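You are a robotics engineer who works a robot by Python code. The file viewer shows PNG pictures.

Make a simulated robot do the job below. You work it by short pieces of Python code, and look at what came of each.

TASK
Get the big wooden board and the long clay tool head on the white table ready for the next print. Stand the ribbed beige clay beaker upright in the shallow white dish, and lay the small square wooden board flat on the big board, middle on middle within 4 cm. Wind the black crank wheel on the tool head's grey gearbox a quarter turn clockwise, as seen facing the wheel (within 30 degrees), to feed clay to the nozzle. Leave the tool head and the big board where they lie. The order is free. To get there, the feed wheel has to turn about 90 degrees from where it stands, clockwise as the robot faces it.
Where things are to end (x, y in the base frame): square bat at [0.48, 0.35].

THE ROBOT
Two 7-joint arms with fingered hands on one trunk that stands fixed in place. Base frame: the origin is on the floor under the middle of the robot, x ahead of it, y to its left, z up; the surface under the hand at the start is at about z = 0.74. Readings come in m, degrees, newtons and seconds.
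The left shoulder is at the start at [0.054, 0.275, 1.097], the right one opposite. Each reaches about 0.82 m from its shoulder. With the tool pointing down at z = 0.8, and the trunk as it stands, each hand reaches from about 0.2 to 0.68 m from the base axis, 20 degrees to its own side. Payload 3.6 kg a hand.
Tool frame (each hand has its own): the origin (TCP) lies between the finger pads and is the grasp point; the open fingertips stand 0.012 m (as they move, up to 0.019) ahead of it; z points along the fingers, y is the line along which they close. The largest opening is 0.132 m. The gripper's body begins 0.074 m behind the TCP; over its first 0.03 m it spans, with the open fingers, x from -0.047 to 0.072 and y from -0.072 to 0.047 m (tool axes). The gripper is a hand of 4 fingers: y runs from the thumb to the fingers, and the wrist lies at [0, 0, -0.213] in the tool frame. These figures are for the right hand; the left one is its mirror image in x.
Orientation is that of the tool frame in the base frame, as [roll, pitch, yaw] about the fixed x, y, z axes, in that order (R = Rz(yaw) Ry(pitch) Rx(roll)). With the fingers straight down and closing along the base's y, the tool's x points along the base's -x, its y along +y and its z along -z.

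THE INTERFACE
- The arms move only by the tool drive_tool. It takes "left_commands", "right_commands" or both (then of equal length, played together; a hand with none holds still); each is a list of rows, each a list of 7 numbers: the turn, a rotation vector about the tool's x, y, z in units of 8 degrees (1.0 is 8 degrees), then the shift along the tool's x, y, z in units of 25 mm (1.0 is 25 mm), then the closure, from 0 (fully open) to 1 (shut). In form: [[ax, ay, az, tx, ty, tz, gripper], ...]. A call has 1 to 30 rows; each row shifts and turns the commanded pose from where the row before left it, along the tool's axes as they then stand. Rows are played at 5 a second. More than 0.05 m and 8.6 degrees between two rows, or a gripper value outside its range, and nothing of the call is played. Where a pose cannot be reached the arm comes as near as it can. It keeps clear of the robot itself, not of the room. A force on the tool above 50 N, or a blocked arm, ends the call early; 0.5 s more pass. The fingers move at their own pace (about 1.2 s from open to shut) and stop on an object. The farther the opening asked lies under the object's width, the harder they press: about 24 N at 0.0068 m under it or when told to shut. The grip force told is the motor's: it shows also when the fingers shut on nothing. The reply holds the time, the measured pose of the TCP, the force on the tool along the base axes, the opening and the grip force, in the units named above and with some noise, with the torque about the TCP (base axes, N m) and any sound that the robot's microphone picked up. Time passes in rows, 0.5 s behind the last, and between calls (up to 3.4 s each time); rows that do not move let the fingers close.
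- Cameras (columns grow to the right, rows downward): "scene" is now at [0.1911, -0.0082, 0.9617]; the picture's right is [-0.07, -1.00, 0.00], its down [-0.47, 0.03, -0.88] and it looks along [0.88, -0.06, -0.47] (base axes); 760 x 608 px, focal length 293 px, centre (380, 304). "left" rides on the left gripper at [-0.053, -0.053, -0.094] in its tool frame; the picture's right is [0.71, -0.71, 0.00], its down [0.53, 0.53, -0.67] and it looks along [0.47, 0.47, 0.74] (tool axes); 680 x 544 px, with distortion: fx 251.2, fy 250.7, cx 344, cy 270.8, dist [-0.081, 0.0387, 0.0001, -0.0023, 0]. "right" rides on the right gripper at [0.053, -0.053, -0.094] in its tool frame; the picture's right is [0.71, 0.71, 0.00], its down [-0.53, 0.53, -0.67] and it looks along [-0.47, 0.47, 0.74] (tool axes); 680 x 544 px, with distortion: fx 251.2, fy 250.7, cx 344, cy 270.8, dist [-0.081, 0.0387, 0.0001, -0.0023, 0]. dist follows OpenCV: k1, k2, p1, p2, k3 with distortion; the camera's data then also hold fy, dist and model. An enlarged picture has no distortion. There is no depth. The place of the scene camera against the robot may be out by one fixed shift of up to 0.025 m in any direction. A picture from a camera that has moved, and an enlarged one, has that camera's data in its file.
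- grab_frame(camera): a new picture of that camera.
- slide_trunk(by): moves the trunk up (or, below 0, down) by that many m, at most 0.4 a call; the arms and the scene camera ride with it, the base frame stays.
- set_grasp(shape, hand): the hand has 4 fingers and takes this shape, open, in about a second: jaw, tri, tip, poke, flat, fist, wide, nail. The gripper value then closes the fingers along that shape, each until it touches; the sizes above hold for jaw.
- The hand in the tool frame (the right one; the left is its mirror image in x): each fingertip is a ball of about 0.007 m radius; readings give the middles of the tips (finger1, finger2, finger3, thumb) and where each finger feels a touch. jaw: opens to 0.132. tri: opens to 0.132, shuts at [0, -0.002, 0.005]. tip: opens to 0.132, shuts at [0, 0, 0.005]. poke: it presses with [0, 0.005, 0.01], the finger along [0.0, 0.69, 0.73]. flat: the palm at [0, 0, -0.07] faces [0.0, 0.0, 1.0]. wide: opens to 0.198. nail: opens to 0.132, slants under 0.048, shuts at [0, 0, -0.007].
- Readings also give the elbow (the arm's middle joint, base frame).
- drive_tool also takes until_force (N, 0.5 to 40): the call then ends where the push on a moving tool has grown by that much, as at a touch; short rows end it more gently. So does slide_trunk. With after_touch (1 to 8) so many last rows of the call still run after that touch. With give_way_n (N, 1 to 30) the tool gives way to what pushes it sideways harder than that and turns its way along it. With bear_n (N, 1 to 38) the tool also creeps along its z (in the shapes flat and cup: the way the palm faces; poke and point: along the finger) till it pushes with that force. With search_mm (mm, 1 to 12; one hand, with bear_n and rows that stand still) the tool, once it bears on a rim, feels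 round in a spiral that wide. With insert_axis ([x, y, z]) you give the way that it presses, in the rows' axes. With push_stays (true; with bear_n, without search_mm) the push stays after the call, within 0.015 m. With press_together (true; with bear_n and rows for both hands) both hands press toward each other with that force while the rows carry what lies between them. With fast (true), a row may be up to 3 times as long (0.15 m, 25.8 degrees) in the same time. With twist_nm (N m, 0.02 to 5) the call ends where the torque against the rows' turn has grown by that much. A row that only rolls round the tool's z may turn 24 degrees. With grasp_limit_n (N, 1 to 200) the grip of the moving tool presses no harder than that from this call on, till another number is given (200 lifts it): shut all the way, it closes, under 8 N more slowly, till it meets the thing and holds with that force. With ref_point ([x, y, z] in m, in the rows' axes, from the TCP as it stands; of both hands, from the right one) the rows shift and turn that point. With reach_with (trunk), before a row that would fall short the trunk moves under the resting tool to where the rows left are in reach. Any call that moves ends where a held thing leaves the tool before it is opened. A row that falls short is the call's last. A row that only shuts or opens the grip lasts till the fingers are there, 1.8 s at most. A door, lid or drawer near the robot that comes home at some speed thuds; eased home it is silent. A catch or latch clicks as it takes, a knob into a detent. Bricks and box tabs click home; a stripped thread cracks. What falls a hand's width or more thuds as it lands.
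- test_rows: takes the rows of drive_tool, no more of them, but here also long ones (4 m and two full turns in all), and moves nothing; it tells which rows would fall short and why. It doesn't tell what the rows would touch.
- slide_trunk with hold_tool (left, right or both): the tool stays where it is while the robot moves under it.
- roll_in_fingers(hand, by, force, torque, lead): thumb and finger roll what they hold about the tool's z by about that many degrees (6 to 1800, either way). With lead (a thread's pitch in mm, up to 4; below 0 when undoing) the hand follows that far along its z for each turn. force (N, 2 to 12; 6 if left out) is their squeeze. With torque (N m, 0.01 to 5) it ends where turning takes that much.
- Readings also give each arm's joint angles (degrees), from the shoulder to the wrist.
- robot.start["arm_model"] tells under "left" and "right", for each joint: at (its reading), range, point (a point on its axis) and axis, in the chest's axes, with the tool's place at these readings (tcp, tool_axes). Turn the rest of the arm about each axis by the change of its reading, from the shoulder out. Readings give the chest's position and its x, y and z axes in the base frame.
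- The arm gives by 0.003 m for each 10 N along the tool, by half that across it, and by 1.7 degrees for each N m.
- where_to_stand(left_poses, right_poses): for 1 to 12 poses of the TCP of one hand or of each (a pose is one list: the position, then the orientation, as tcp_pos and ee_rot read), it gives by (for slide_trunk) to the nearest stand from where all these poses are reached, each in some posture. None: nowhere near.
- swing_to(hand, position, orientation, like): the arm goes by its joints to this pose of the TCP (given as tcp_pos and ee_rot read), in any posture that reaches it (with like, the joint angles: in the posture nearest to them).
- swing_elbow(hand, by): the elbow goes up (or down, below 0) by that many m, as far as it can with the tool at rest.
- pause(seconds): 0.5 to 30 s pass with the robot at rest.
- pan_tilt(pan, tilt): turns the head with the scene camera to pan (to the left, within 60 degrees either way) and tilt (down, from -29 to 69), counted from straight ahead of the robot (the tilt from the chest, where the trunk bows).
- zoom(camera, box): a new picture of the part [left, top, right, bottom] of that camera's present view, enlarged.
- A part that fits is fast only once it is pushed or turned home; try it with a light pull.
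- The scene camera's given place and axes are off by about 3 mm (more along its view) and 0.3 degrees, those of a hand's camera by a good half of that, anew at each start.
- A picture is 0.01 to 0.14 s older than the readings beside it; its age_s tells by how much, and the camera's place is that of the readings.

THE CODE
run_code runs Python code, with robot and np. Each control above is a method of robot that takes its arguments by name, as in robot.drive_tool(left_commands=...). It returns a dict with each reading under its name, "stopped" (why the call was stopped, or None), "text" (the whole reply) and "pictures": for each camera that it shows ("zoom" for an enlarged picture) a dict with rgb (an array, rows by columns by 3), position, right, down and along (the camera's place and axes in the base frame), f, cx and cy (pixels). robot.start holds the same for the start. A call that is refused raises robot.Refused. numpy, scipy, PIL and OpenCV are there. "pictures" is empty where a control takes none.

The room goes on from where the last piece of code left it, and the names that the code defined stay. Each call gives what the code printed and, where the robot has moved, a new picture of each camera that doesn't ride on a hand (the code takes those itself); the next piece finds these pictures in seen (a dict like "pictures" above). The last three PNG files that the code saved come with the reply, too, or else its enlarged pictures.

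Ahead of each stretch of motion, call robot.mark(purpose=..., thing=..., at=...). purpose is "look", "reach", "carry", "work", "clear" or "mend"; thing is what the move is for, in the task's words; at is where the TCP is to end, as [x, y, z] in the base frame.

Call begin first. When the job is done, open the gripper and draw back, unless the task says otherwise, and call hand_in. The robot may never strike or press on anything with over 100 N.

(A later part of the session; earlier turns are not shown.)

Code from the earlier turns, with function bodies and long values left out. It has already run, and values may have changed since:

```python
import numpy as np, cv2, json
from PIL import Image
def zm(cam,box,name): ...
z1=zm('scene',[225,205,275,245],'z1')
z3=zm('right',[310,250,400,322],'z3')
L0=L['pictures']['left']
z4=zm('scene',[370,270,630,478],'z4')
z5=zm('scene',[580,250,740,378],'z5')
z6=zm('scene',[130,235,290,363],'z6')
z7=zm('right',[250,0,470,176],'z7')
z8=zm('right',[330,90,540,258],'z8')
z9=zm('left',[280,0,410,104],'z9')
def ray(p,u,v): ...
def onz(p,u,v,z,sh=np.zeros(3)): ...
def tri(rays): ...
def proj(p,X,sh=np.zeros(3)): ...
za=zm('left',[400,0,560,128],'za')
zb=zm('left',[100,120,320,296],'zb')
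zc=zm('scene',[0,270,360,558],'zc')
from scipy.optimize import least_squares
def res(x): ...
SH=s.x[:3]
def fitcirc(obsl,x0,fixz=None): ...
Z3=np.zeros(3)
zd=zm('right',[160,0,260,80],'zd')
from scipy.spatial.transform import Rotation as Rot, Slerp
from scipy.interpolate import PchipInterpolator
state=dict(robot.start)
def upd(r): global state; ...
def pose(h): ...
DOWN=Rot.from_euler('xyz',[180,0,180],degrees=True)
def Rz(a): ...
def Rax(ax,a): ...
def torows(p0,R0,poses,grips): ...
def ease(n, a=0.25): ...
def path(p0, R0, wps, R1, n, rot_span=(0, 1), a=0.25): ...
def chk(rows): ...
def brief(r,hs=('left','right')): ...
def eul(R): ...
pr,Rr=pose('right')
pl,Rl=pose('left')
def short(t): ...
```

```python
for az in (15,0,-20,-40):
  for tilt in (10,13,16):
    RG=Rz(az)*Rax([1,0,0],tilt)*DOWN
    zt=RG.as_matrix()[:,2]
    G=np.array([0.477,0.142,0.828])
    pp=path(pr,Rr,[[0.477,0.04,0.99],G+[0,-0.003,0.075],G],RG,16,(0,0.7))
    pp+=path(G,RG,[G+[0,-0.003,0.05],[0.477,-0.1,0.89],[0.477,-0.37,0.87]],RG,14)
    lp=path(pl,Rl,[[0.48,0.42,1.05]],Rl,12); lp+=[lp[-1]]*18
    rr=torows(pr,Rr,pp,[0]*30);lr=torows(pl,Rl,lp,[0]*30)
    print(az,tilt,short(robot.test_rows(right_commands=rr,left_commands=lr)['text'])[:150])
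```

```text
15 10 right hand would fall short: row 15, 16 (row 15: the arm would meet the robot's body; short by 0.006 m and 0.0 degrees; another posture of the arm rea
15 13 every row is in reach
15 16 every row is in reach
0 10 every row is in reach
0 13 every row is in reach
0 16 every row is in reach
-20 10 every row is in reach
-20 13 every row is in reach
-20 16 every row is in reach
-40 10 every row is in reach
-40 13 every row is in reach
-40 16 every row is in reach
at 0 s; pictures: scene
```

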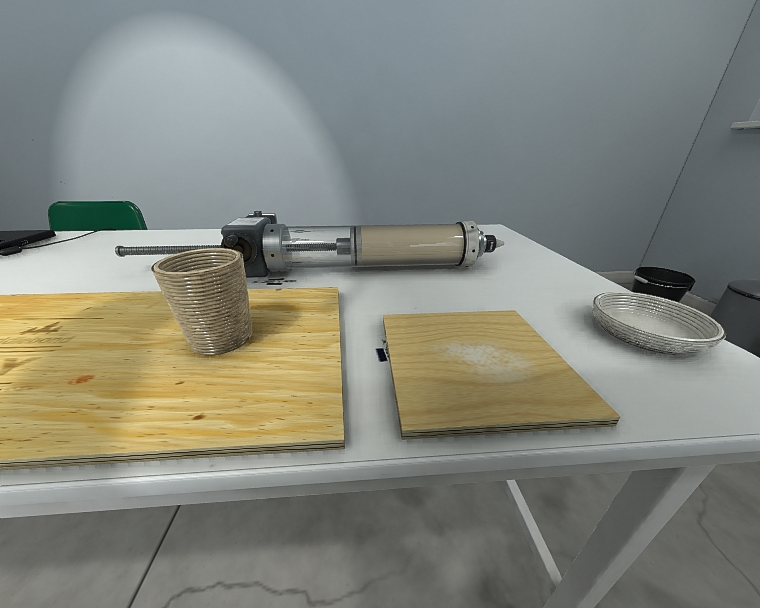

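```python
RG=Rz(-20)*Rax([1,0,0],11)*DOWN
G=np.array([0.477,0.142,0.828])
PRE=G+[0,-0.003,0.065]
RC=Rax([0,1,0],-63)*DOWN*Rot.from_euler('z',-45,degrees=True)
print(RC.as_matrix(), RC.apply([-0.053,-0.053,-0.094]))
n=16
pp=path(pr,Rr,[[0.477,0.0,1.04],[0.477,0.115,0.945],PRE],RG,n,(0,0.8))
lp=path(pl,Rl,[[0.47,0.32,1.10],[0.53,0.38,1.0]],RC,n,a=0.15)
rr=torows(pr,Rr,pp,[0.05]*n);lr=torows(pl,Rl,lp,list(np.linspace(0.05,0.65,n)))
print(chk(rr),chk(lr))
t=robot.test_rows(right_commands=rr,left_commands=lr)['text'];print(t)
if t.startswith('every row'):
    robot.mark(purpose='reach',thing='ribbed beige clay beaker',at=[float(a) for a in G])
    r=robot.drive_tool(right_commands=rr,left_commands=lr);brief(r);print(r['text'])
    print(PRE,eul(RG),eul(RC))
    R1=robot.grab_frame(camera='right')['pictures']['right'];Image.fromarray(R1['rgb']).save('r1.png')
    L1=robot.grab_frame(camera='left')['pictures']['left'];Image.fromarray(L1['rgb']).save('l1.png')
```

```text
[[-0.321  -0.321   0.891 ]
 [-0.7071  0.7071  0.    ]
 [-0.63   -0.63   -0.454 ]] [-0.0497 -0.      0.1095]
(np.float64(2.4), np.float64(0.0314), 16) (np.float64(5.6), np.float64(0.021), 16)
every row is in reach
left fingertips at the last pose, as now bent (base frame): [[0.557, 0.431, 1.046], [0.51, 0.431, 0.953], [0.51, 0.328, 0.953], [0.557, 0.328, 1.046]]
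right fingertips at the last pose, as now bent (base frame): [[0.408, 0.165, 0.889], [0.5, 0.206, 0.903], [0.543, 0.115, 0.89], [0.451, 0.073, 0.875]]
t 4.5 stopped None
left ('tcp_pos', [0.529, 0.3801, 1.0013]) ('ee_rot', [-126.0, 39.2, -114.5]) ('force', [-0.4, 1.0, 0.1]) ('moment', [-0.02, 0.0, 0.01]) ('opening', 0.0466) ('grip_force', 0.0) ('joint angles', [74.9, 99.0, -73.3, 131.0, -146.6, 47.7, 37.2]) ('elbow', [0.1291, 0.5735, 1.1588])
right ('tcp_pos', [0.4758, 0.1387, 0.8939]) ('ee_rot', [169.2, 0.0, 160.1]) ('force', [-1.1, -0.3, 0.4]) ('moment', [0.02, -0.02, -0.03]) ('opening', 0.1247) ('grip_force', 0.0) ('joint angles', [104.3, 5.2, -80.8, 57.2, 100.3, -74.4, 1.9]) ('elbow', [0.342, -0.163, 1.1232])
time_s: 4.5
left_tcp_pos: [0.529, 0.3801, 1.0013]
left_ee_rot: [-126.0, 39.2, -114.5]
left_force: [-0.4, 1.0, 0.1]
left_moment: [-0.02, 0.0, 0.01]
left_opening: 0.0466
left_grip_force: 0.0
left_shape: jaw
left_fingertips: [[-0.0287, 0.0003, 0.0049], [0.0001, 0.0289, 0.0048], [0.0292, 0.0003, 0.0047], [0.0002, -0.0306, 0.0055]]
left_joint angles: [74.9, 99.0, -73.3, 131.0, -146.6, 47.7, 37.2]
left_elbow: [0.1291, 0.5735, 1.1588]
right_tcp_pos: [0.4758, 0.1387, 0.8939]
right_ee_rot: [169.2, 0.0, 160.1]
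right_force: [-1.1, -0.3, 0.4]
right_moment: [0.02, -0.02, -0.03]
right_opening: 0.1247
right_grip_force: 0.0
right_shape: jaw
right_fingertips: [[0.0685, 0.0007, 0.0066], [-0.0005, 0.0684, 0.0057], [-0.0694, -0.0004, 0.0056], [0.0002, -0.069, 0.0043]]
right_joint angles: [104.3, 5.2, -80.8, 57.2, 100.3, -74.4, 1.9]
right_elbow: [0.342, -0.163, 1.1232]
left joints allow a turn about the tool's z of: [220.0, -140.0]
right joints allow a turn about the tool's z of: [170.0, -170.0]
trunk travel left (down, up): [-0.35, 0.326]
chest position: [0.0145, 0.0002, 1.0724]
chest axes: [[0.9979, -0.0002, -0.0641], [0.0002, 1.0, 0.0], [0.0641, 0.0, 0.9979]]
head pan, tilt: [-4.2, 27.8]
[0.477 0.139 0.893] [169.0, 0.0, 160.0] [-125.77568420650931, 39.05283433013096, -114.41759732167272]
at 4 s; pictures: scene, r1.png, l1.png
```

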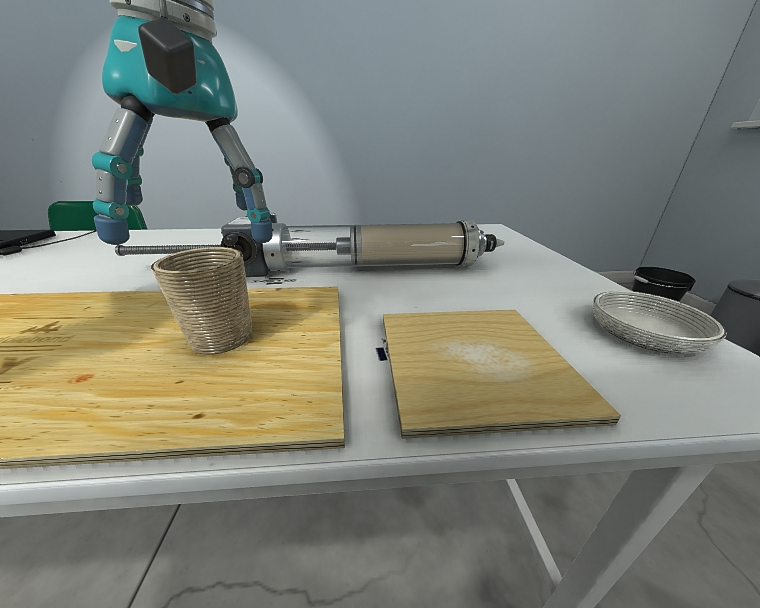

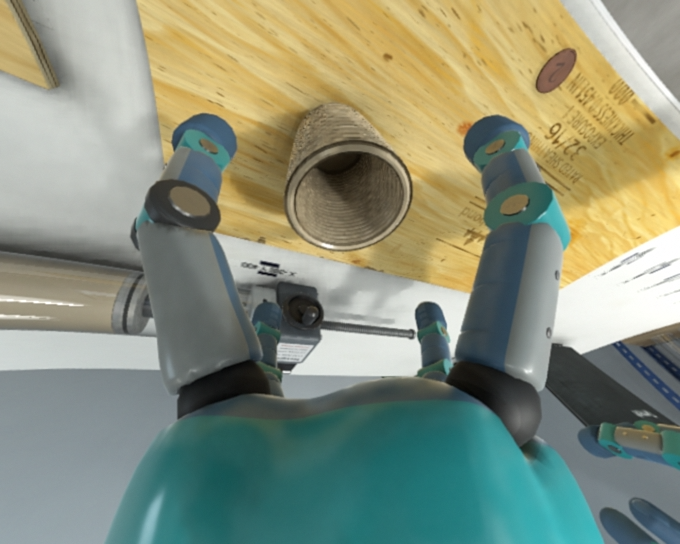

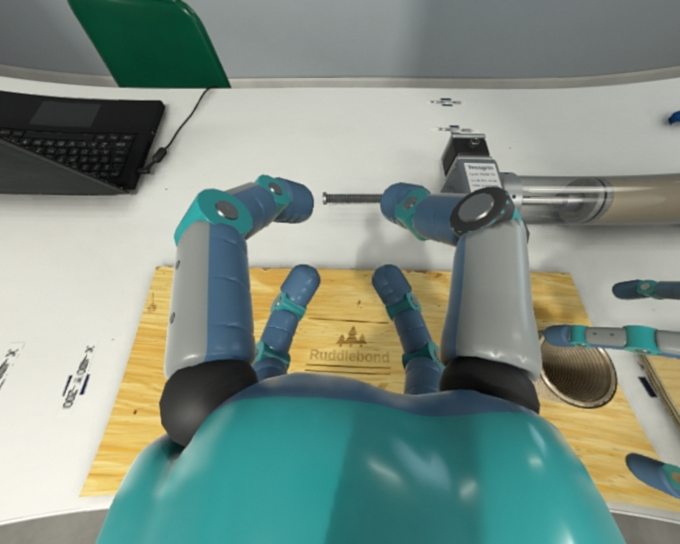

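```python
ze=zm('right',[260,90,450,260],'ze')
zf=zm('right',[270,275,345,345],'zf')
zg=zm('right',[0,0,180,144],'zg')
for z in (ze,zf,zg): print({k:v for k,v in z.items() if k!='rgb'},z['rgb'].shape)
```

```text
{'position': array([0.4023, 0.091 , 0.9768]), 'right': array([-0.4271,  0.8943,  0.1338]), 'down': array([0.6292, 0.1877, 0.7543]), 'along': array([ 0.6494,  0.4063, -0.6428]), 'f': 768.4, 'cx': 302.7, 'cy': 578.3, 'age_s': 0.041} (545, 680, 3)
{'position': array([0.4023, 0.091 , 0.9768]), 'right': array([-0.4271,  0.8943,  0.1338]), 'down': array([0.6292, 0.1877, 0.7543]), 'along': array([ 0.6494,  0.4063, -0.6428]), 'f': 1927.5, 'cx': 622.8, 'cy': -32.2, 'age_s': 0.041} (545, 680, 3)
{'position': array([0.4023, 0.091 , 0.9768]), 'right': array([-0.4271,  0.8943,  0.1338]), 'down': array([0.6292, 0.1877, 0.7543]), 'along': array([ 0.6494,  0.4063, -0.6428]), 'f': 901.9, 'cx': 1251.7, 'cy': 998.9, 'age_s': 0.041} (545, 680, 3)
at 4 s; pictures: ze.png, zf.png, zg.png
```

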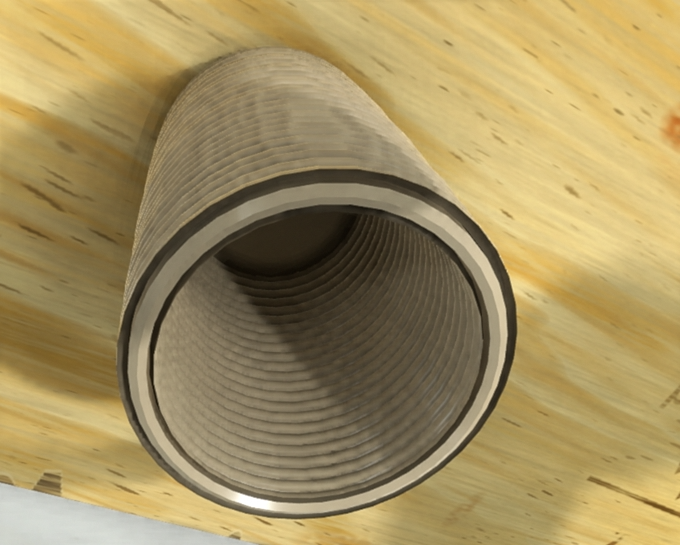

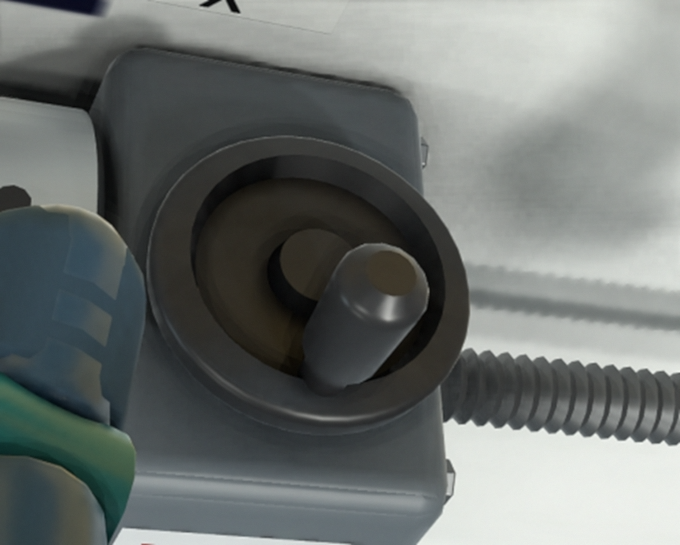

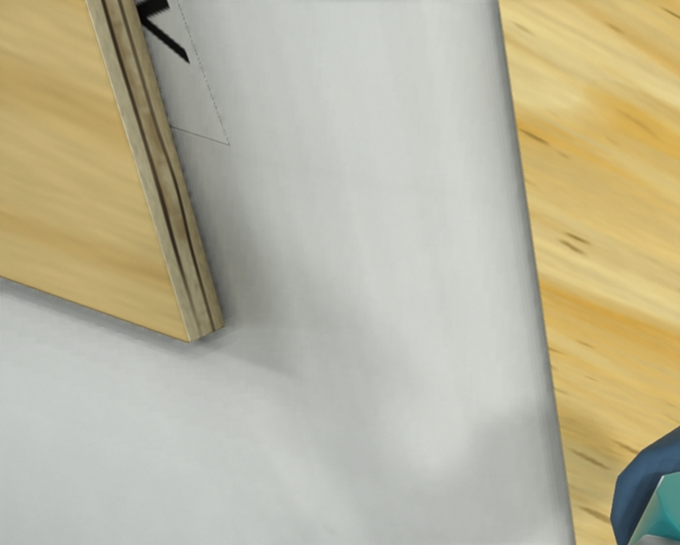

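```python
rimE=(ze,Z3,[(340,193),(139,360),(499,320),(285,507),(200,240),(450,232),(440,450),(175,455)])
rim8=(z8,Z3,[(345,407),(282,465),(404,445),(335,504)])
rim9=(z9,Z3,[(184,190),(499,180),(335,405),(215,315),(460,325),(230,25),(455,25)])
rim6=(z6,SH,[(122,155),(514,95),(400,68),(270,184),(200,108),(440,143)])
print(fitcirc([rimE,rim9],[0.47,0.14,0.855,0.035]))
print(fitcirc([rimE,rim8],[0.47,0.14,0.855,0.035]))
print(fitcirc([rimE,rim6],[0.47,0.14,0.855,0.035]))
def rs(p,u,v):
    o,d=ray(p,u,v);return o+SH,d
print('handle end',tri([rs(z1,36,567),ray(z3,567,186),ray(zf,391,273)]),tri([ray(z3,567,186),ray(zf,391,273)]))
print('hub',tri([rs(z6,514,70),ray(z3,485,186),ray(zf,318,265)]),tri([ray(z3,485,186),ray(zf,318,265)]))
print('smFL',tri([ray(z7,317,488),ray(zg,190,341)]),tri([ray(z7,317,488),ray(zg,190,341),rs(z4,38,131)]))
for zz in (0.748,0.75,0.752,0.754): print(onz(zg,224,326,zz))
print('red',tri([ray(z8,453,426),ray(R1,465,128)]))
```

```text
(array([0.4757, 0.145 , 0.851 , 0.0352]), np.float64(0.00488124236527572))
(array([0.4743, 0.1483, 0.8488, 0.0354]), np.float64(0.0016288693153439088))
(array([0.4712, 0.1428, 0.8567, 0.0336]), np.float64(0.004414693116858104))
handle end (array([0.6276, 0.1804, 0.8289]), [0.0031, 0.0011, 0.0039]) (array([0.6319, 0.1855, 0.8224]), [0.0004, 0.0004])
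hub (array([0.6567, 0.1794, 0.8086]), [0.0031, 0.001, 0.0038]) (array([0.661 , 0.1841, 0.8024]), [0.0005, 0.0005])
smFL (array([ 0.5167, -0.0395,  0.7521]), [0.0009, 0.0009]) (array([ 0.5155, -0.0401,  0.7599]), [0.002, 0.0046, 0.0041])
[ 0.5146 -0.0358  0.748 ]
[ 0.5136 -0.0347  0.75  ]
[ 0.5126 -0.0336  0.752 ]
[ 0.5117 -0.0325  0.754 ]
red (array([0.4156, 0.2489, 0.7598]), [0.0001, 0.0001])
at 4 s; pictures: none, as the robot has not moved
```

```python
G=np.array([0.4753,0.1452,0.823])
p,R=pose('right')
pp=path(p,R,[G],RG,6,a=0.3)
rows=torows(p,R,pp,[0.08,0.1,0.12,0.15,0.2,0.28])+[[0,0,0,0,0,0,1.0]]
print(short(robot.test_rows(right_commands=rows)['text']))
r=robot.drive_tool(right_commands=rows,grasp_limit_n=10);brief(r,('right',));print(r['text'])
R2=robot.grab_frame(camera='right')['pictures']['right'];Image.fromarray(R2['rgb']).save('r2.png')
zh=zm('scene',[80,160,330,360],'zh')
```

```text
every row is in reach
t 8.0 stopped None
right ('tcp_pos', [0.4746, 0.1454, 0.8209]) ('ee_rot', [168.9, 0.2, 160.0]) ('force', [-0.2, 0.0, -0.5]) ('moment', [-0.02, -0.04, -0.02]) ('opening', 0.0641) ('grip_force', 10.1) ('joint angles', [97.7, 1.0, -83.9, 54.6, 95.1, -68.8, 2.0]) ('elbow', [0.3448, -0.1557, 1.0813])
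time_s: 8.0
left_tcp_pos: [0.5291, 0.38, 1.0013]
left_ee_rot: [-126.0, 39.2, -114.5]
left_force: [-0.4, 0.5, 0.1]
left_moment: [0.02, 0.02, -0.02]
left_opening: 0.0466
left_grip_force: 0.0
left_shape: jaw
left_fingertips: [[-0.0287, 0.0003, 0.0049], [0.0001, 0.0289, 0.0048], [0.0292, 0.0003, 0.0047], [0.0002, -0.0306, 0.0055]]
left_joint angles: [74.9, 99.0, -73.3, 131.0, -146.6, 47.7, 37.2]
left_elbow: [0.1291, 0.5735, 1.1588]
right_tcp_pos: [0.4746, 0.1454, 0.8209]
right_ee_rot: [168.9, 0.2, 160.0]
right_force: [-0.2, 0.0, -0.5]
right_moment: [-0.02, -0.04, -0.02]
right_opening: 0.0641
right_grip_force: 10.1
right_shape: jaw
right_fingertips: [[0.0352, -0.0004, 0.0052], [-0.0003, 0.0401, 0.0049], [-0.0413, 0.0003, 0.0053], [0.0, -0.038, 0.0059]]
right_touch: [[0.0322, 0.0005, 0.0051], [0.0001, 0.0365, 0.004], [-0.0367, -0.0006, 0.0042], [0.0003, -0.0337, 0.0049]]
right_joint angles: [97.7, 1.0, -83.9, 54.6, 95.1, -68.8, 2.0]
right_elbow: [0.3448, -0.1557, 1.0813]
right joints allow a turn about the tool's z of: [170.0, -170.0]
trunk travel left (down, up): [-0.35, 0.326]
chest position: [0.0146, 0.0003, 1.0724]
chest axes: [[0.9979, -0.0001, -0.0641], [0.0001, 1.0, -0.0001], [0.0641, 0.0001, 0.9979]]
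head pan, tilt: [-4.2, 27.8]
at 8 s; pictures: scene, r2.png, zh.png
```

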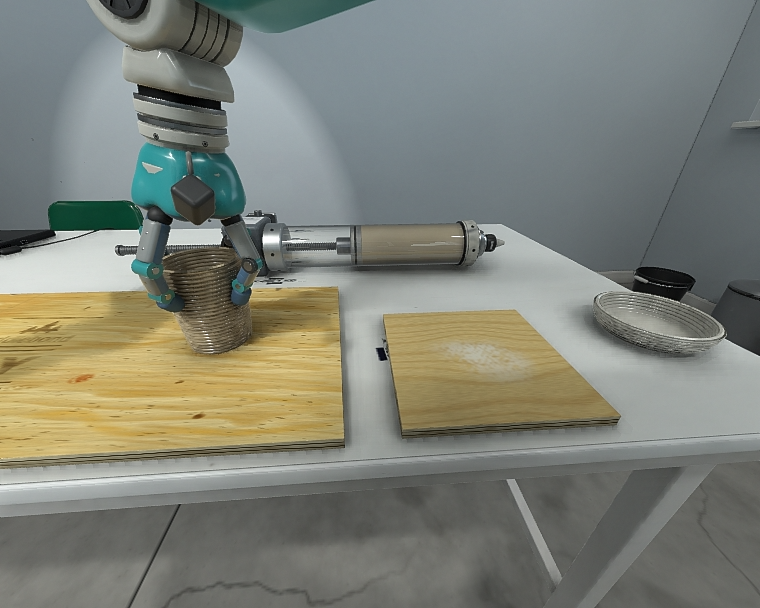

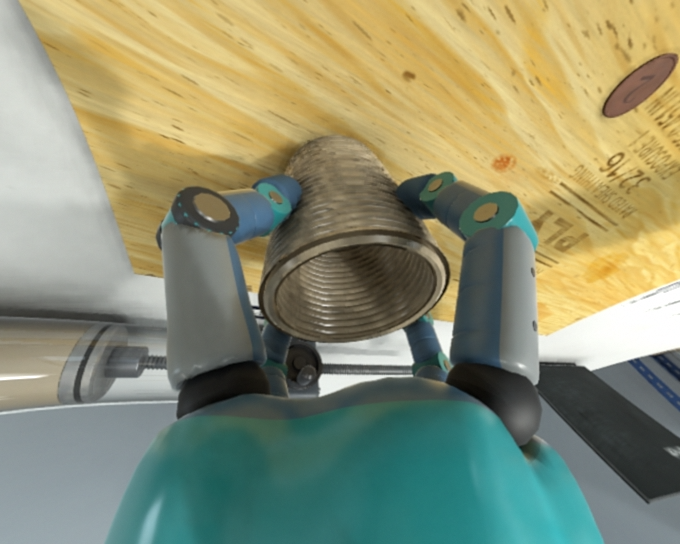

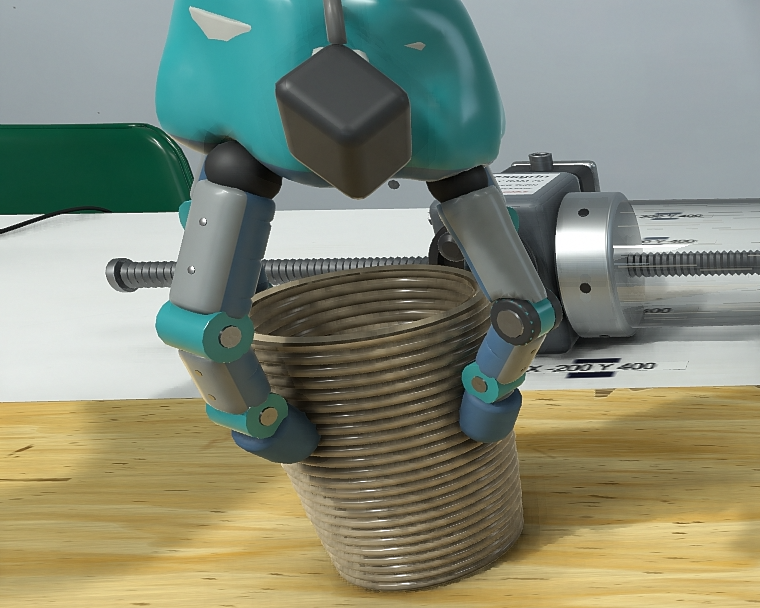

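```python
zi=zm('right',[380,20,680,260],'zi')
zj=zm('left',[420,110,620,270],'zj')
zk=zm('right',[20,140,220,300],'zk')
```

```text
at 8 s; pictures: zi.png, zj.png, zk.png
```

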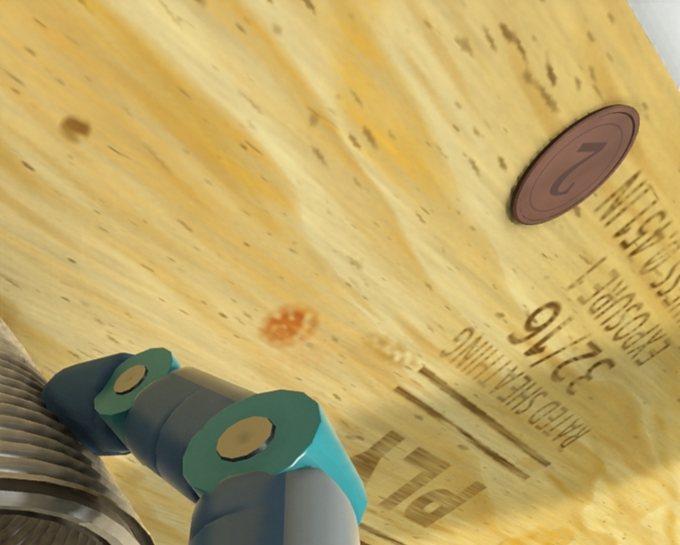

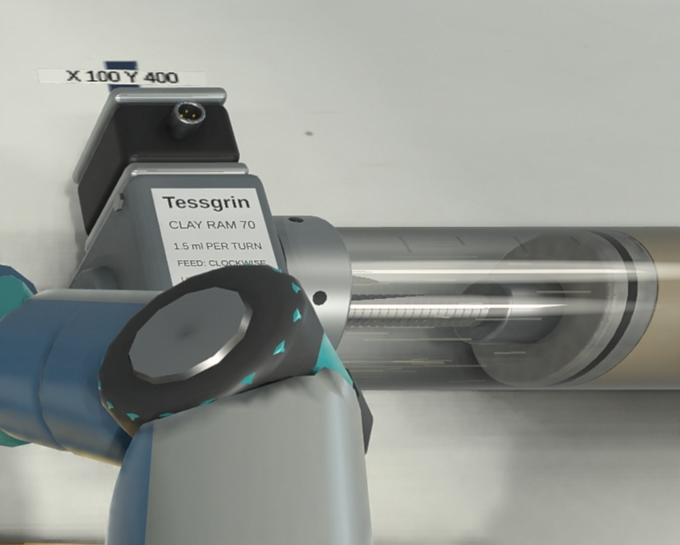

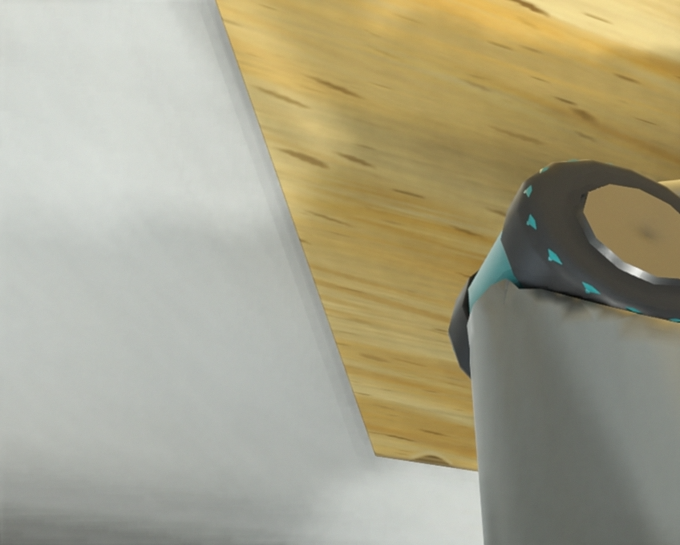

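```python
obs={
'bigNR':[('s',zc,726,359),('r',z8,384,33),('l',za,349,177)],
'knot1':[('s',zc,420,311),('r',z8,440,240),('l',za,22,400),('l',z9,644,490)],
'knot2':[('s',zc,379,238),('r',z8,404,326),('l',z9,471,474),('r',zi,76,128),('r',R1,388,58)],
'red':[('s',zc,178,231),('r',z8,453,426),('l',L0,326,129),('r',zi,287,325)],
'smNL':[('s',z4,92,471),('r',z7,562,238),('l',za,478,29)],
'smFL':[('s',z4,38,131),('r',z7,317,488),('r',zg,190,341)],
'smFLb':[('r',zg,224,326)],
'smFR':[('s',z4,426,118),('r',z7,85,238)],
'bigFR':[('s',zc,713,37),('r',z8,44,393),('r',zk,375,456),('l',L1,569,273)],
'coin':[('l',L0,336,169),('r',R1,556,71),('r',zi,577,165)],
'hend':[('s',z1,36,567),('r',z3,567,186),('r',zf,391,273)],
'hub':[('s',z6,514,70),('r',z3,485,186),('r',zf,318,265)],
'socket':[('s',z1,497,98),('r',z3,205,455),('l',zj,189,114)],
'labFL':[('s',z1,206,196),('r',z3,329,421),('l',zj,151,188)],
'labFR':[('s',z1,598,193),('r',z3,243,358),('l',zj,256,189)],
'bigFL':[('l',zb,90,283),('l',L1,157,267)],
'bigNL':[('l',zb,442,487),('l',L1,80,496)],
}
obs.pop('smFLb')
flat=['bigNR','knot1','knot2','red','bigFR','bigFL','bigNL']
def cray(c,p,u,v,x):
    o,d=ray(p,u,v)
    i={'s':0,'l':6,'r':12}[c]
    M=np.array([p['right'],p['down'],p['along']]).T
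    t=x[i:i+3] if c=='s' else M@x[i:i+3]
    return o+t, Rot.from_rotvec(M@x[i+3:i+6]).apply(d)
def BA(obs):
    names=list(obs)
    def res(x):
        r=[]
        for i,k in enumerate(names):
            X=x[19+3*i:22+3*i]
            for c,p,u,v in obs[k]:
                o,d=cray(c,p,u,v,x)
                D=np.linalg.norm(X-o)
                sig=np.hypot(0.0005,D*np.hypot(1.5/p['f'],0.0012))
                r+=list(np.cross(X-o,d)/sig)
            if k in flat: r.append((X[2]-x[18])/0.0004)
        r+=list(x[0:3]/0.015)+list(x[3:6]/np.radians(0.25))
        for i in (6,12): r+=list(x[i:i+3]/0.0017)+list(x[i+3:i+6]/np.radians(0.17))
        return np.array(r)
    x0=np.concatenate([np.zeros(18),[0.755]]+[tri([ray(p,u,v) for c,p,u,v in obs[k]])[0] for k in names])
    s=least_squares(res,x0)
    x=s.x;cov=np.linalg.inv(s.jac.T@s.jac);sd=np.sqrt(np.diag(cov))
    print('scene',x[:3],np.degrees(x[3:6]),'\nleft',x[6:9],np.degrees(x[9:12]),'\nright',x[12:15],np.degrees(x[15:18]),'\nboard z',x[18],sd[18],'max res',np.abs(s.fun).max(),'rms',np.sqrt(np.mean(s.fun**2)))
    P={}
    for i,k in enumerate(names): P[k]=x[19+3*i:22+3*i];print(k,P[k],sd[19+3*i:22+3*i])
    return x[:19],P
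CAL,P=BA(obs)
```

```text
scene [-0.0045 -0.0057 -0.0166] [-0.1444 -0.0143 -0.0285] 
left [-0.0001  0.0015  0.002 ] [-0.2384  0.0214 -0.0686] 
right [-0.0038 -0.0002  0.0016] [ 0.1318  0.1057 -0.083 ] 
board z 0.7522977094519293 0.0016487204199824071 max res 2.2327061178896215 rms 0.44591245514280864
bigNR [0.3348 0.0024 0.7522] [0.0016 0.0013 0.0017]
knot1 [0.3634 0.1203 0.7523] [0.0014 0.0012 0.0017]
knot2 [0.4049 0.1569 0.7524] [0.0013 0.0012 0.0017]
red [0.4161 0.2498 0.7524] [0.0014 0.0016 0.0017]
smNL [ 0.3395 -0.042   0.7514] [0.0016 0.0014 0.0021]
smFL [ 0.5193 -0.0418  0.7512] [0.0015 0.0015 0.0019]
smFR [ 0.5176 -0.2211  0.7521] [0.002  0.0019 0.0025]
bigFR [0.6085 0.0225 0.7522] [0.0017 0.0014 0.0016]
coin [0.3541 0.2882 0.7528] [0.0018 0.0041 0.0039]
hend [0.6334 0.183  0.8204] [0.0019 0.0013 0.0016]
hub [0.663  0.1821 0.8   ] [0.002  0.0013 0.0017]
socket [0.792  0.1816 0.8358] [0.002  0.0013 0.0016]
labFL [0.7529 0.2041 0.8315] [0.0019 0.0013 0.0016]
labFR [0.7507 0.1585 0.8324] [0.0018 0.0013 0.0016]
bigFL [0.619  0.6752 0.7523] [0.0022 0.0034 0.0017]
bigNL [0.337  0.6796 0.7523] [0.0021 0.0035 0.0017]
at 8 s; pictures: none, as the robot has not moved
```

```python
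def conz(c,p,u,v,z):
    o,d=cray(c,p,u,v,CAL);return o+d*(z-o[2])/d[2]
def cfit(obsl,x0,fixz=None):
    def r(x):
        out=[];z=x[2] if fixz is None else fixz
        for c,p,pts in obsl:
            for u,v in pts:
                X=conz(c,p,u,v,z);out.append(np.hypot(X[0]-x[0],X[1]-x[1])-x[3])
        if fixz is not None: out.append(x[2]-fixz)
        return np.array(out)
    s=least_squares(r,x0);return s.x,round(float(np.abs(s.fun).max()),4)
dr=('s',z5,[(78,245),(110,212),(200,202),(330,218),(480,265),(620,330),(672,390),(640,422),(540,428),(400,408),(250,368),(130,302)])
for zz in (0.76,0.765,0.77): print(cfit([dr],[0.48,-0.38,zz,0.06],zz))
print('with right cam',cfit([dr,('r',zd,[(335,20),(270,10),(400,12)])],[0.48,-0.38,0.765,0.06]))
print('foot',cfit([('s',z5,[(90,352),(150,400),(250,450),(350,484),(450,498),(520,497)])],[0.48,-0.38,0.742,0.05],0.742))
print('inner floor',cfit([('s',z5,[(130,285),(200,277),(300,285),(400,316),(500,362),(560,405)])],[0.48,-0.38,0.745,0.05],0.745))
print('beaker',cfit([('r',ze,rimE[2]),('r',z8,rim8[2]),('l',z9,rim9[2]),('s',z6,rim6[2])],[0.47,0.14,0.85,0.035]))
print('beaker foot',cfit([('s',z6,[(305,556),(340,571),(380,574),(450,566),(520,540),(565,505),(581,478)])],[0.46,0.15,0.753,0.03],0.754))
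```

```text
(array([ 0.4843, -0.3832,  0.76  ,  0.0599]), 0.0025)
(array([ 0.4762, -0.3733,  0.765 ,  0.0583]), 0.0024)
(array([ 0.4682, -0.3633,  0.77  ,  0.0567]), 0.0023)
with right cam (array([ 0.4717, -0.3674,  0.7679,  0.0575]), 0.0024)
foot (array([ 0.4732, -0.3712,  0.742 ,  0.0508]), 0.0011)
inner floor (array([ 0.4783, -0.3782,  0.745 ,  0.0475]), 0.0018)
beaker (array([0.4764, 0.1451, 0.8467, 0.0354]), 0.0029)
beaker foot (array([0.4733, 0.1429, 0.754 , 0.0308]), 0.0005)
at 8 s; pictures: none, as the robot has not moved
```

```python
p,R=pose('right')
T=np.array([0.471,-0.371,0.852])
pp=path(p,R,[p+[0,-0.004,0.03],[0.475,0.09,0.885],[0.473,-0.12,0.895],[0.471,-0.33,0.88],T],RG,22,a=0.3)
rows=torows(p,R,pp,[1.0]*len(pp));print(chk(rows))
t=robot.test_rows(right_commands=rows)['text'];print(short(t))
if t.startswith('every row'):
    robot.mark(purpose='carry',thing='ribbed beige clay beaker',at=[0.471,-0.371,0.814])
    r=robot.drive_tool(right_commands=rows);brief(r,('right',));print(r['right_fingertips'],r.get('right_touch'))
    R3=robot.grab_frame(camera='right')['pictures']['right'];Image.fromarray(R3['rgb']).save('r3.png')
    zl=zm('scene',[560,190,760,370],'zl')
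    zm_=zm('scene',[205,205,295,285],'zm')
```

```text
(np.float64(0.0), np.float64(0.0374), 22)
every row is in reach
t 12.9 stopped None
right ('tcp_pos', [0.4711, -0.37, 0.8532]) ('ee_rot', [169.1, -0.2, 160.0]) ('force', [0.2, -0.4, -1.6]) ('moment', [-0.02, 0.04, 0.0]) ('opening', 0.0638) ('grip_force', 9.9) ('joint angles', [79.0, 82.9, -81.8, 102.1, 103.9, -67.4, -37.0]) ('elbow', [0.2098, -0.5438, 1.1287])
[[0.0352, -0.0004, 0.0052], [-0.0003, 0.0401, 0.0049], [-0.0413, 0.0003, 0.0053], [0.0, -0.038, 0.0059]] [[0.0313, 0.0, 0.0053], [-0.0004, 0.0363, 0.0043], [-0.0369, 0.0006, 0.0043], [0.0003, -0.0343, 0.0054]]
at 13 s; pictures: scene, r3.png, zl.png, zm.png
```

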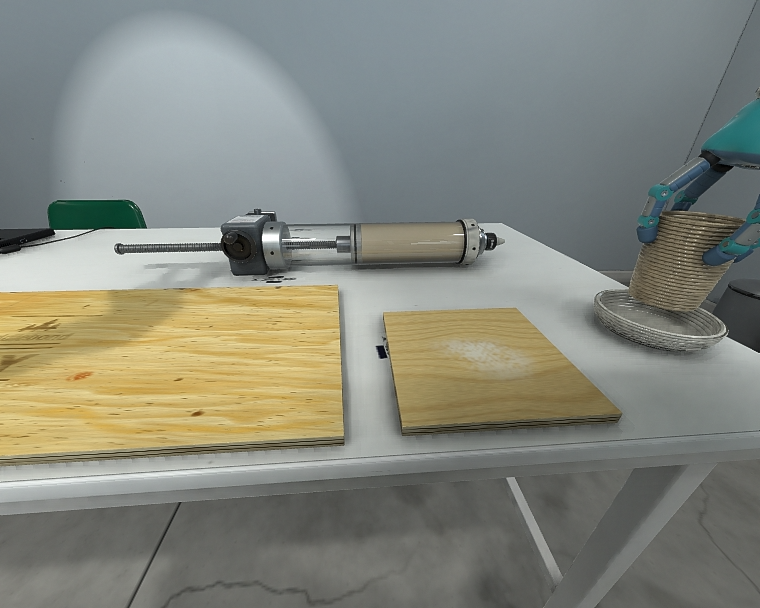

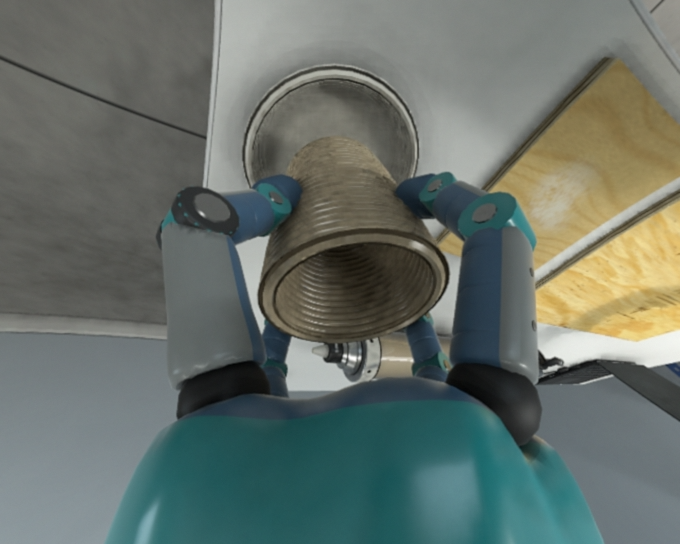

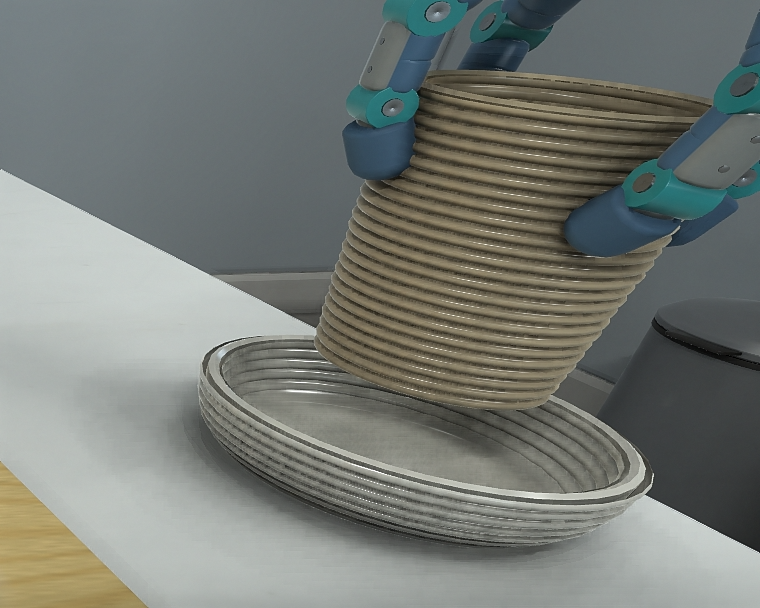

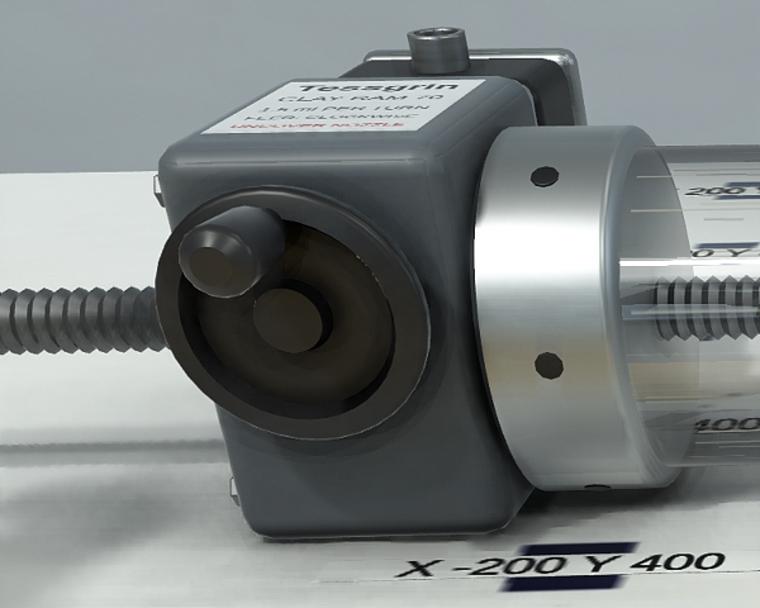

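```python
d3=('r',R3,[(335,68),(300,77),(265,105),(248,150),(248,180),(375,79),(405,107),(418,150)])
dl=('s',zl,[(210,368),(235,343),(290,338),(600,426),(638,470),(615,496),(540,498),(420,478),(310,440),(235,400)])
print(cfit([d3,dl],[0.47,-0.37,0.767,0.058]),cfit([d3,dr],[0.47,-0.37,0.767,0.058]),cfit([d3],[0.47,-0.37,0.767,0.058],0.767))
p,R=pose('right')
print('beaker foot',cfit([('s',zl,[(316,345),(340,369),(400,392),(470,406),(520,410),(548,403)])],[0.47,-0.37,0.785,0.03],0.786))
print('beaker at tips',p+R.apply([-0.003,0.001,0.005]))
zn=zm('right',[295,325,395,395],'zn')
```

```text
(array([ 0.4699, -0.3673,  0.7687,  0.0584]), 0.002) (array([ 0.4701, -0.3672,  0.7683,  0.058 ]), 0.0035) (array([ 0.4706, -0.3666,  0.767 ,  0.0598]), 0.001)
beaker foot (array([ 0.4681, -0.3641,  0.786 ,  0.0311]), 0.0009)
beaker at tips [ 0.4746 -0.3692  0.8485]
at 13 s; pictures: zn.png
```

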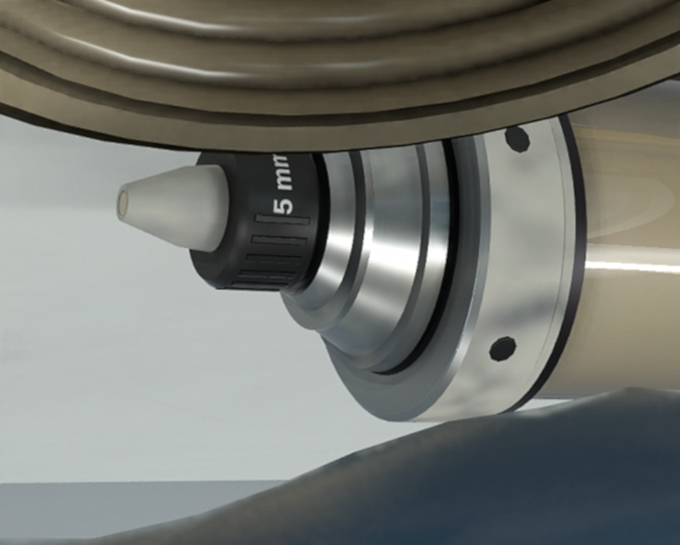

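```python
p,R=pose('right')
zs=[0.845,0.837,0.830,0.824,0.820,0.817,0.8145,0.812,0.8095,0.807]
pp=[(np.array([0.4695 if i>1 else 0.4703,-0.3695,z]),R) for i,z in enumerate(zs)]
rows=torows(p,R,pp,[1.0]*len(pp))
r=robot.drive_tool(right_commands=rows,until_force=2.5);brief(r,('right',));print(r['text'][:400]);print(r['right_fingertips'],r.get('right_touch'))
zl2=zm('scene',[560,190,760,370],'zl2')
```

```text
t 15.5 stopped stopped in row 9 (right hand): the force on the tool changed by as much as was asked; the commanded pose now lies on the row's line, as far along as the tool got
right ('tcp_pos', [0.4701, -0.3693, 0.8157]) ('ee_rot', [169.3, 0.0, 160.1]) ('force', [-0.4, 0.9, -0.2]) ('moment', [-0.03, 0.02, 0.02]) ('opening', 0.0635) ('grip_force', 9.6) ('joint angles', [74.7, 80.5, -83.2, 101.2, 100.7, -62.6, -36.9]) ('elbow', [0.214, -0.5406, 1.1141])
time_s: 15.5
left_tcp_pos: [0.5289, 0.3802, 1.0014]
left_ee_rot: [-126.0, 39.3, -114.7]
left_force: [-0.2, 0.6, 1.2]
left_moment: [0.01, 0.01, 0.0]
left_opening: 0.0466
left_grip_force: 0.1
left_shape: jaw
left_fingertips: [[-0.0287, 0.0003, 0.0049], [0.0001, 0.0289, 0.0048], [0.0292, 0.0003, 0.0047], [0.0002, -0.0306, 0.0055]]
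left_joint angles: [73.7, 98.8, -72.4, 130.9, -147.0, 47.7, 37.3]
left
[[0.0352, -0.0004, 0.0052], [-0.0003, 0.0401, 0.0049], [-0.0397, 0.0002, 0.0054], [0.0, -0.038, 0.0059]] [[0.032, 0.0, 0.0047], [0.0001, 0.0358, 0.0044], [-0.037, -0.0008, 0.0047], [-0.0003, -0.0325, 0.0046]]
at 15 s; pictures: scene, zl2.png
```

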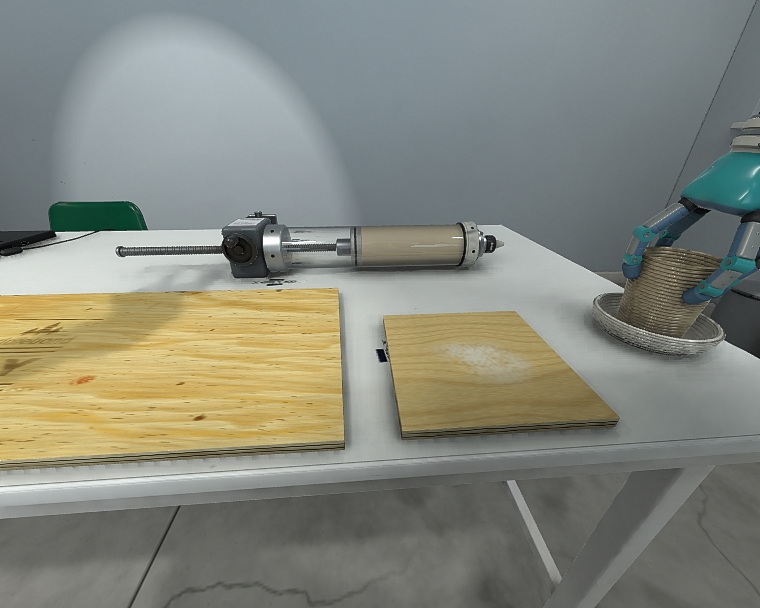

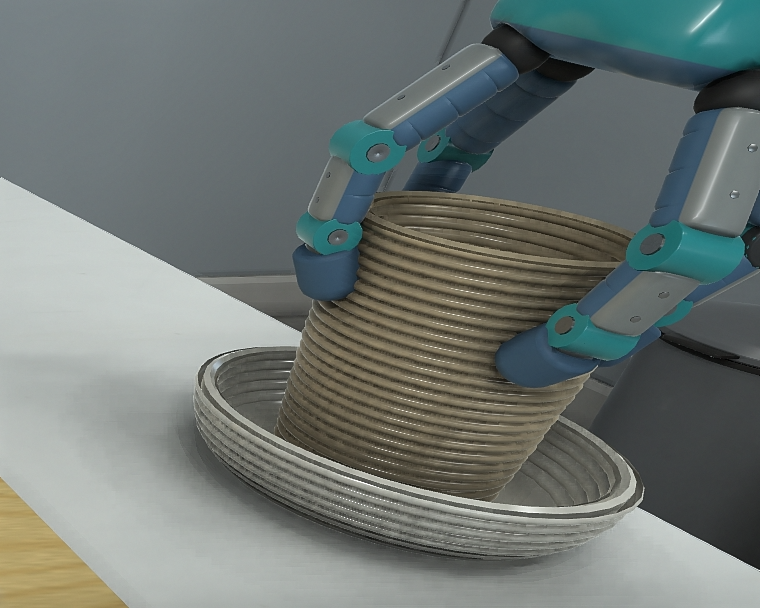

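```python
p,R=pose('right')
PK=np.array([0.42,-0.46,1.05])
pp=[(p,R)]*3+path(p,R,[p+[0,-0.004,0.04],p+[-0.003,-0.012,0.09],PK],R,11,a=0.3)
rows=torows(p,R,pp,[0.42,0.3,0.18,0.12]+[0.1]*10);print(chk(rows))
t=robot.test_rows(right_commands=rows)['text'];print(short(t))
if t.startswith('every row'):
    robot.mark(purpose='clear',thing='ribbed beige clay beaker',at=[float(a) for a in PK])
    r=robot.drive_tool(right_commands=rows);brief(r,('right',))
    zl3=zm('scene',[560,190,760,370],'zl3')
    zW0=zm('scene',[205,205,295,285],'zW0')
```

```text
(np.float64(0.0), np.float64(0.0349), 14)
every row is in reach
t 21.0 stopped None
right ('tcp_pos', [0.4193, -0.4604, 1.0486]) ('ee_rot', [169.2, -0.1, 160.1]) ('force', [-0.6, 0.4, -0.3]) ('moment', [0.0, 0.03, 0.0]) ('opening', 0.117) ('grip_force', 0.1) ('joint angles', [92.2, 99.2, -71.6, 95.7, 117.0, -95.1, -49.6]) ('elbow', [0.1328, -0.5624, 1.1885])
at 21 s; pictures: scene, zl3.png, zW0.png
```

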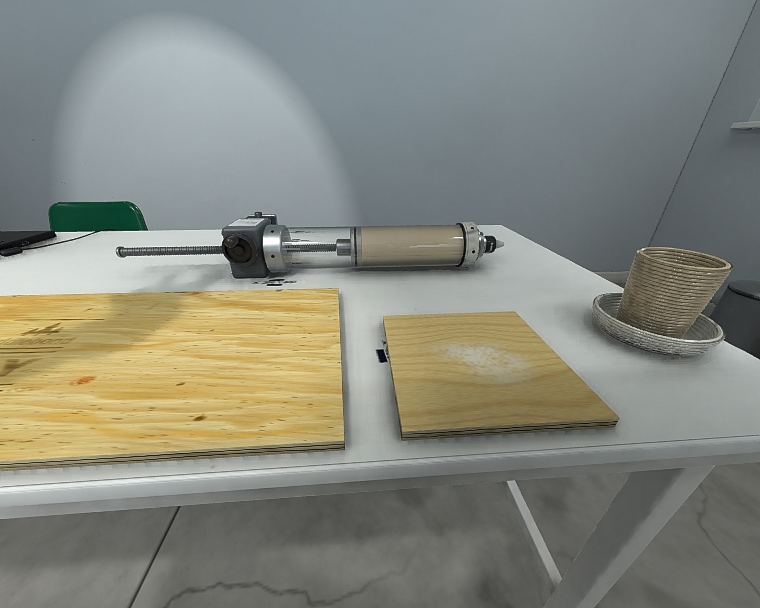

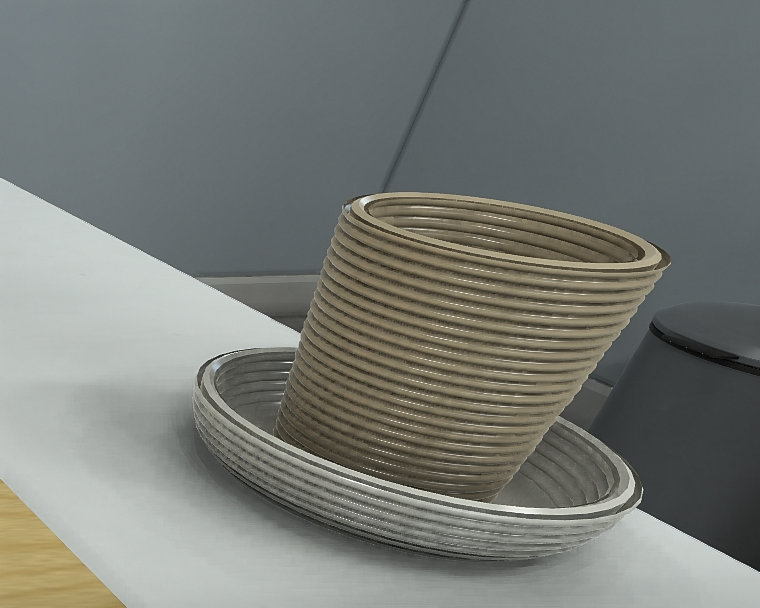

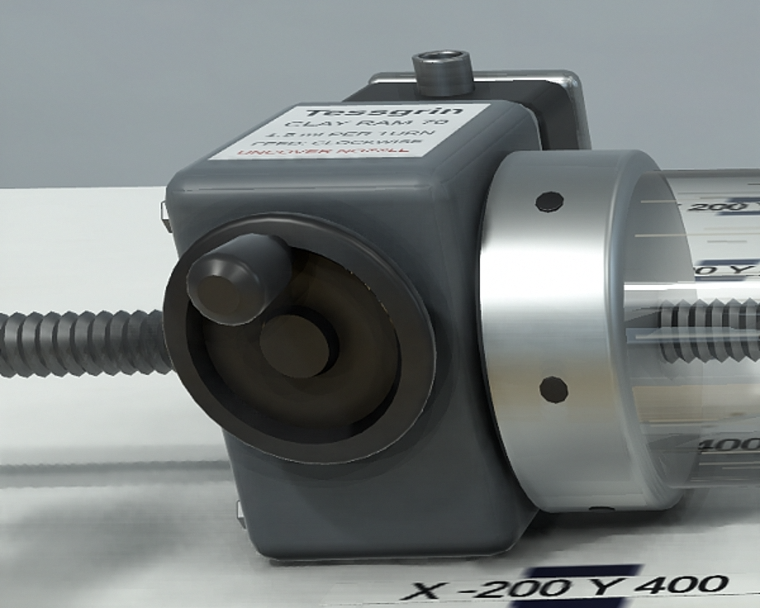

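```python
HUB=np.array([0.663,0.1821,0.800]);HE=np.array([0.6334,0.183,0.8204])
zt=RC.as_matrix()[:,2]
GH=np.array([0.644,HE[1],HE[2]])-0.005*zt
PH=GH+[-0.04,0,0.006]
p,R=pose('left')
pp=path(p,R,[[0.565,0.235,0.875],PH],RC,13,a=0.3)
full=pp+path(PH,RC,[GH],RC,4)+[(GH+Rax([1,0,0],a).apply(HE-HUB)-(HE-HUB),RC) for a in np.linspace(10,90,9)]
rows=torows(p,R,full,[0.62]*len(full));print(chk(rows), full[-1][0])
t=robot.test_rows(left_commands=rows)['text'];print(t)
if t.startswith('every row'):
    robot.mark(purpose='reach',thing='black crank wheel',at=[float(a) for a in GH])
    r=robot.drive_tool(left_commands=rows[:len(pp)]);brief(r,('left',));print(r['left_fingertips'])
    L2=robot.grab_frame(camera='left')['pictures']['left'];Image.fromarray(L2['rgb']).save('l2.png')
    zo=zm('left',[270,120,420,240],'zo')
    zp=zm('scene',[120,160,320,320],'zp')
```

```text
(np.float64(0.0), np.float64(0.0302), 26) [0.6395 0.1617 0.8032]
left hand would fall short: row 7, 8, 9, 10, 11, 12 (row 7: joint 5 at its end (1 is at the shoulder); short by 0.012 m and 1.0 degrees; another posture of the arm reaches the last pose; with reach_with the robot looks for a place from which the rows are in reach)
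left fingertips at the last pose, as now bent (base frame): [[0.653, 0.182, 0.82], [0.635, 0.182, 0.783], [0.635, 0.141, 0.783], [0.654, 0.141, 0.82]]
at 21 s; pictures: scene
```

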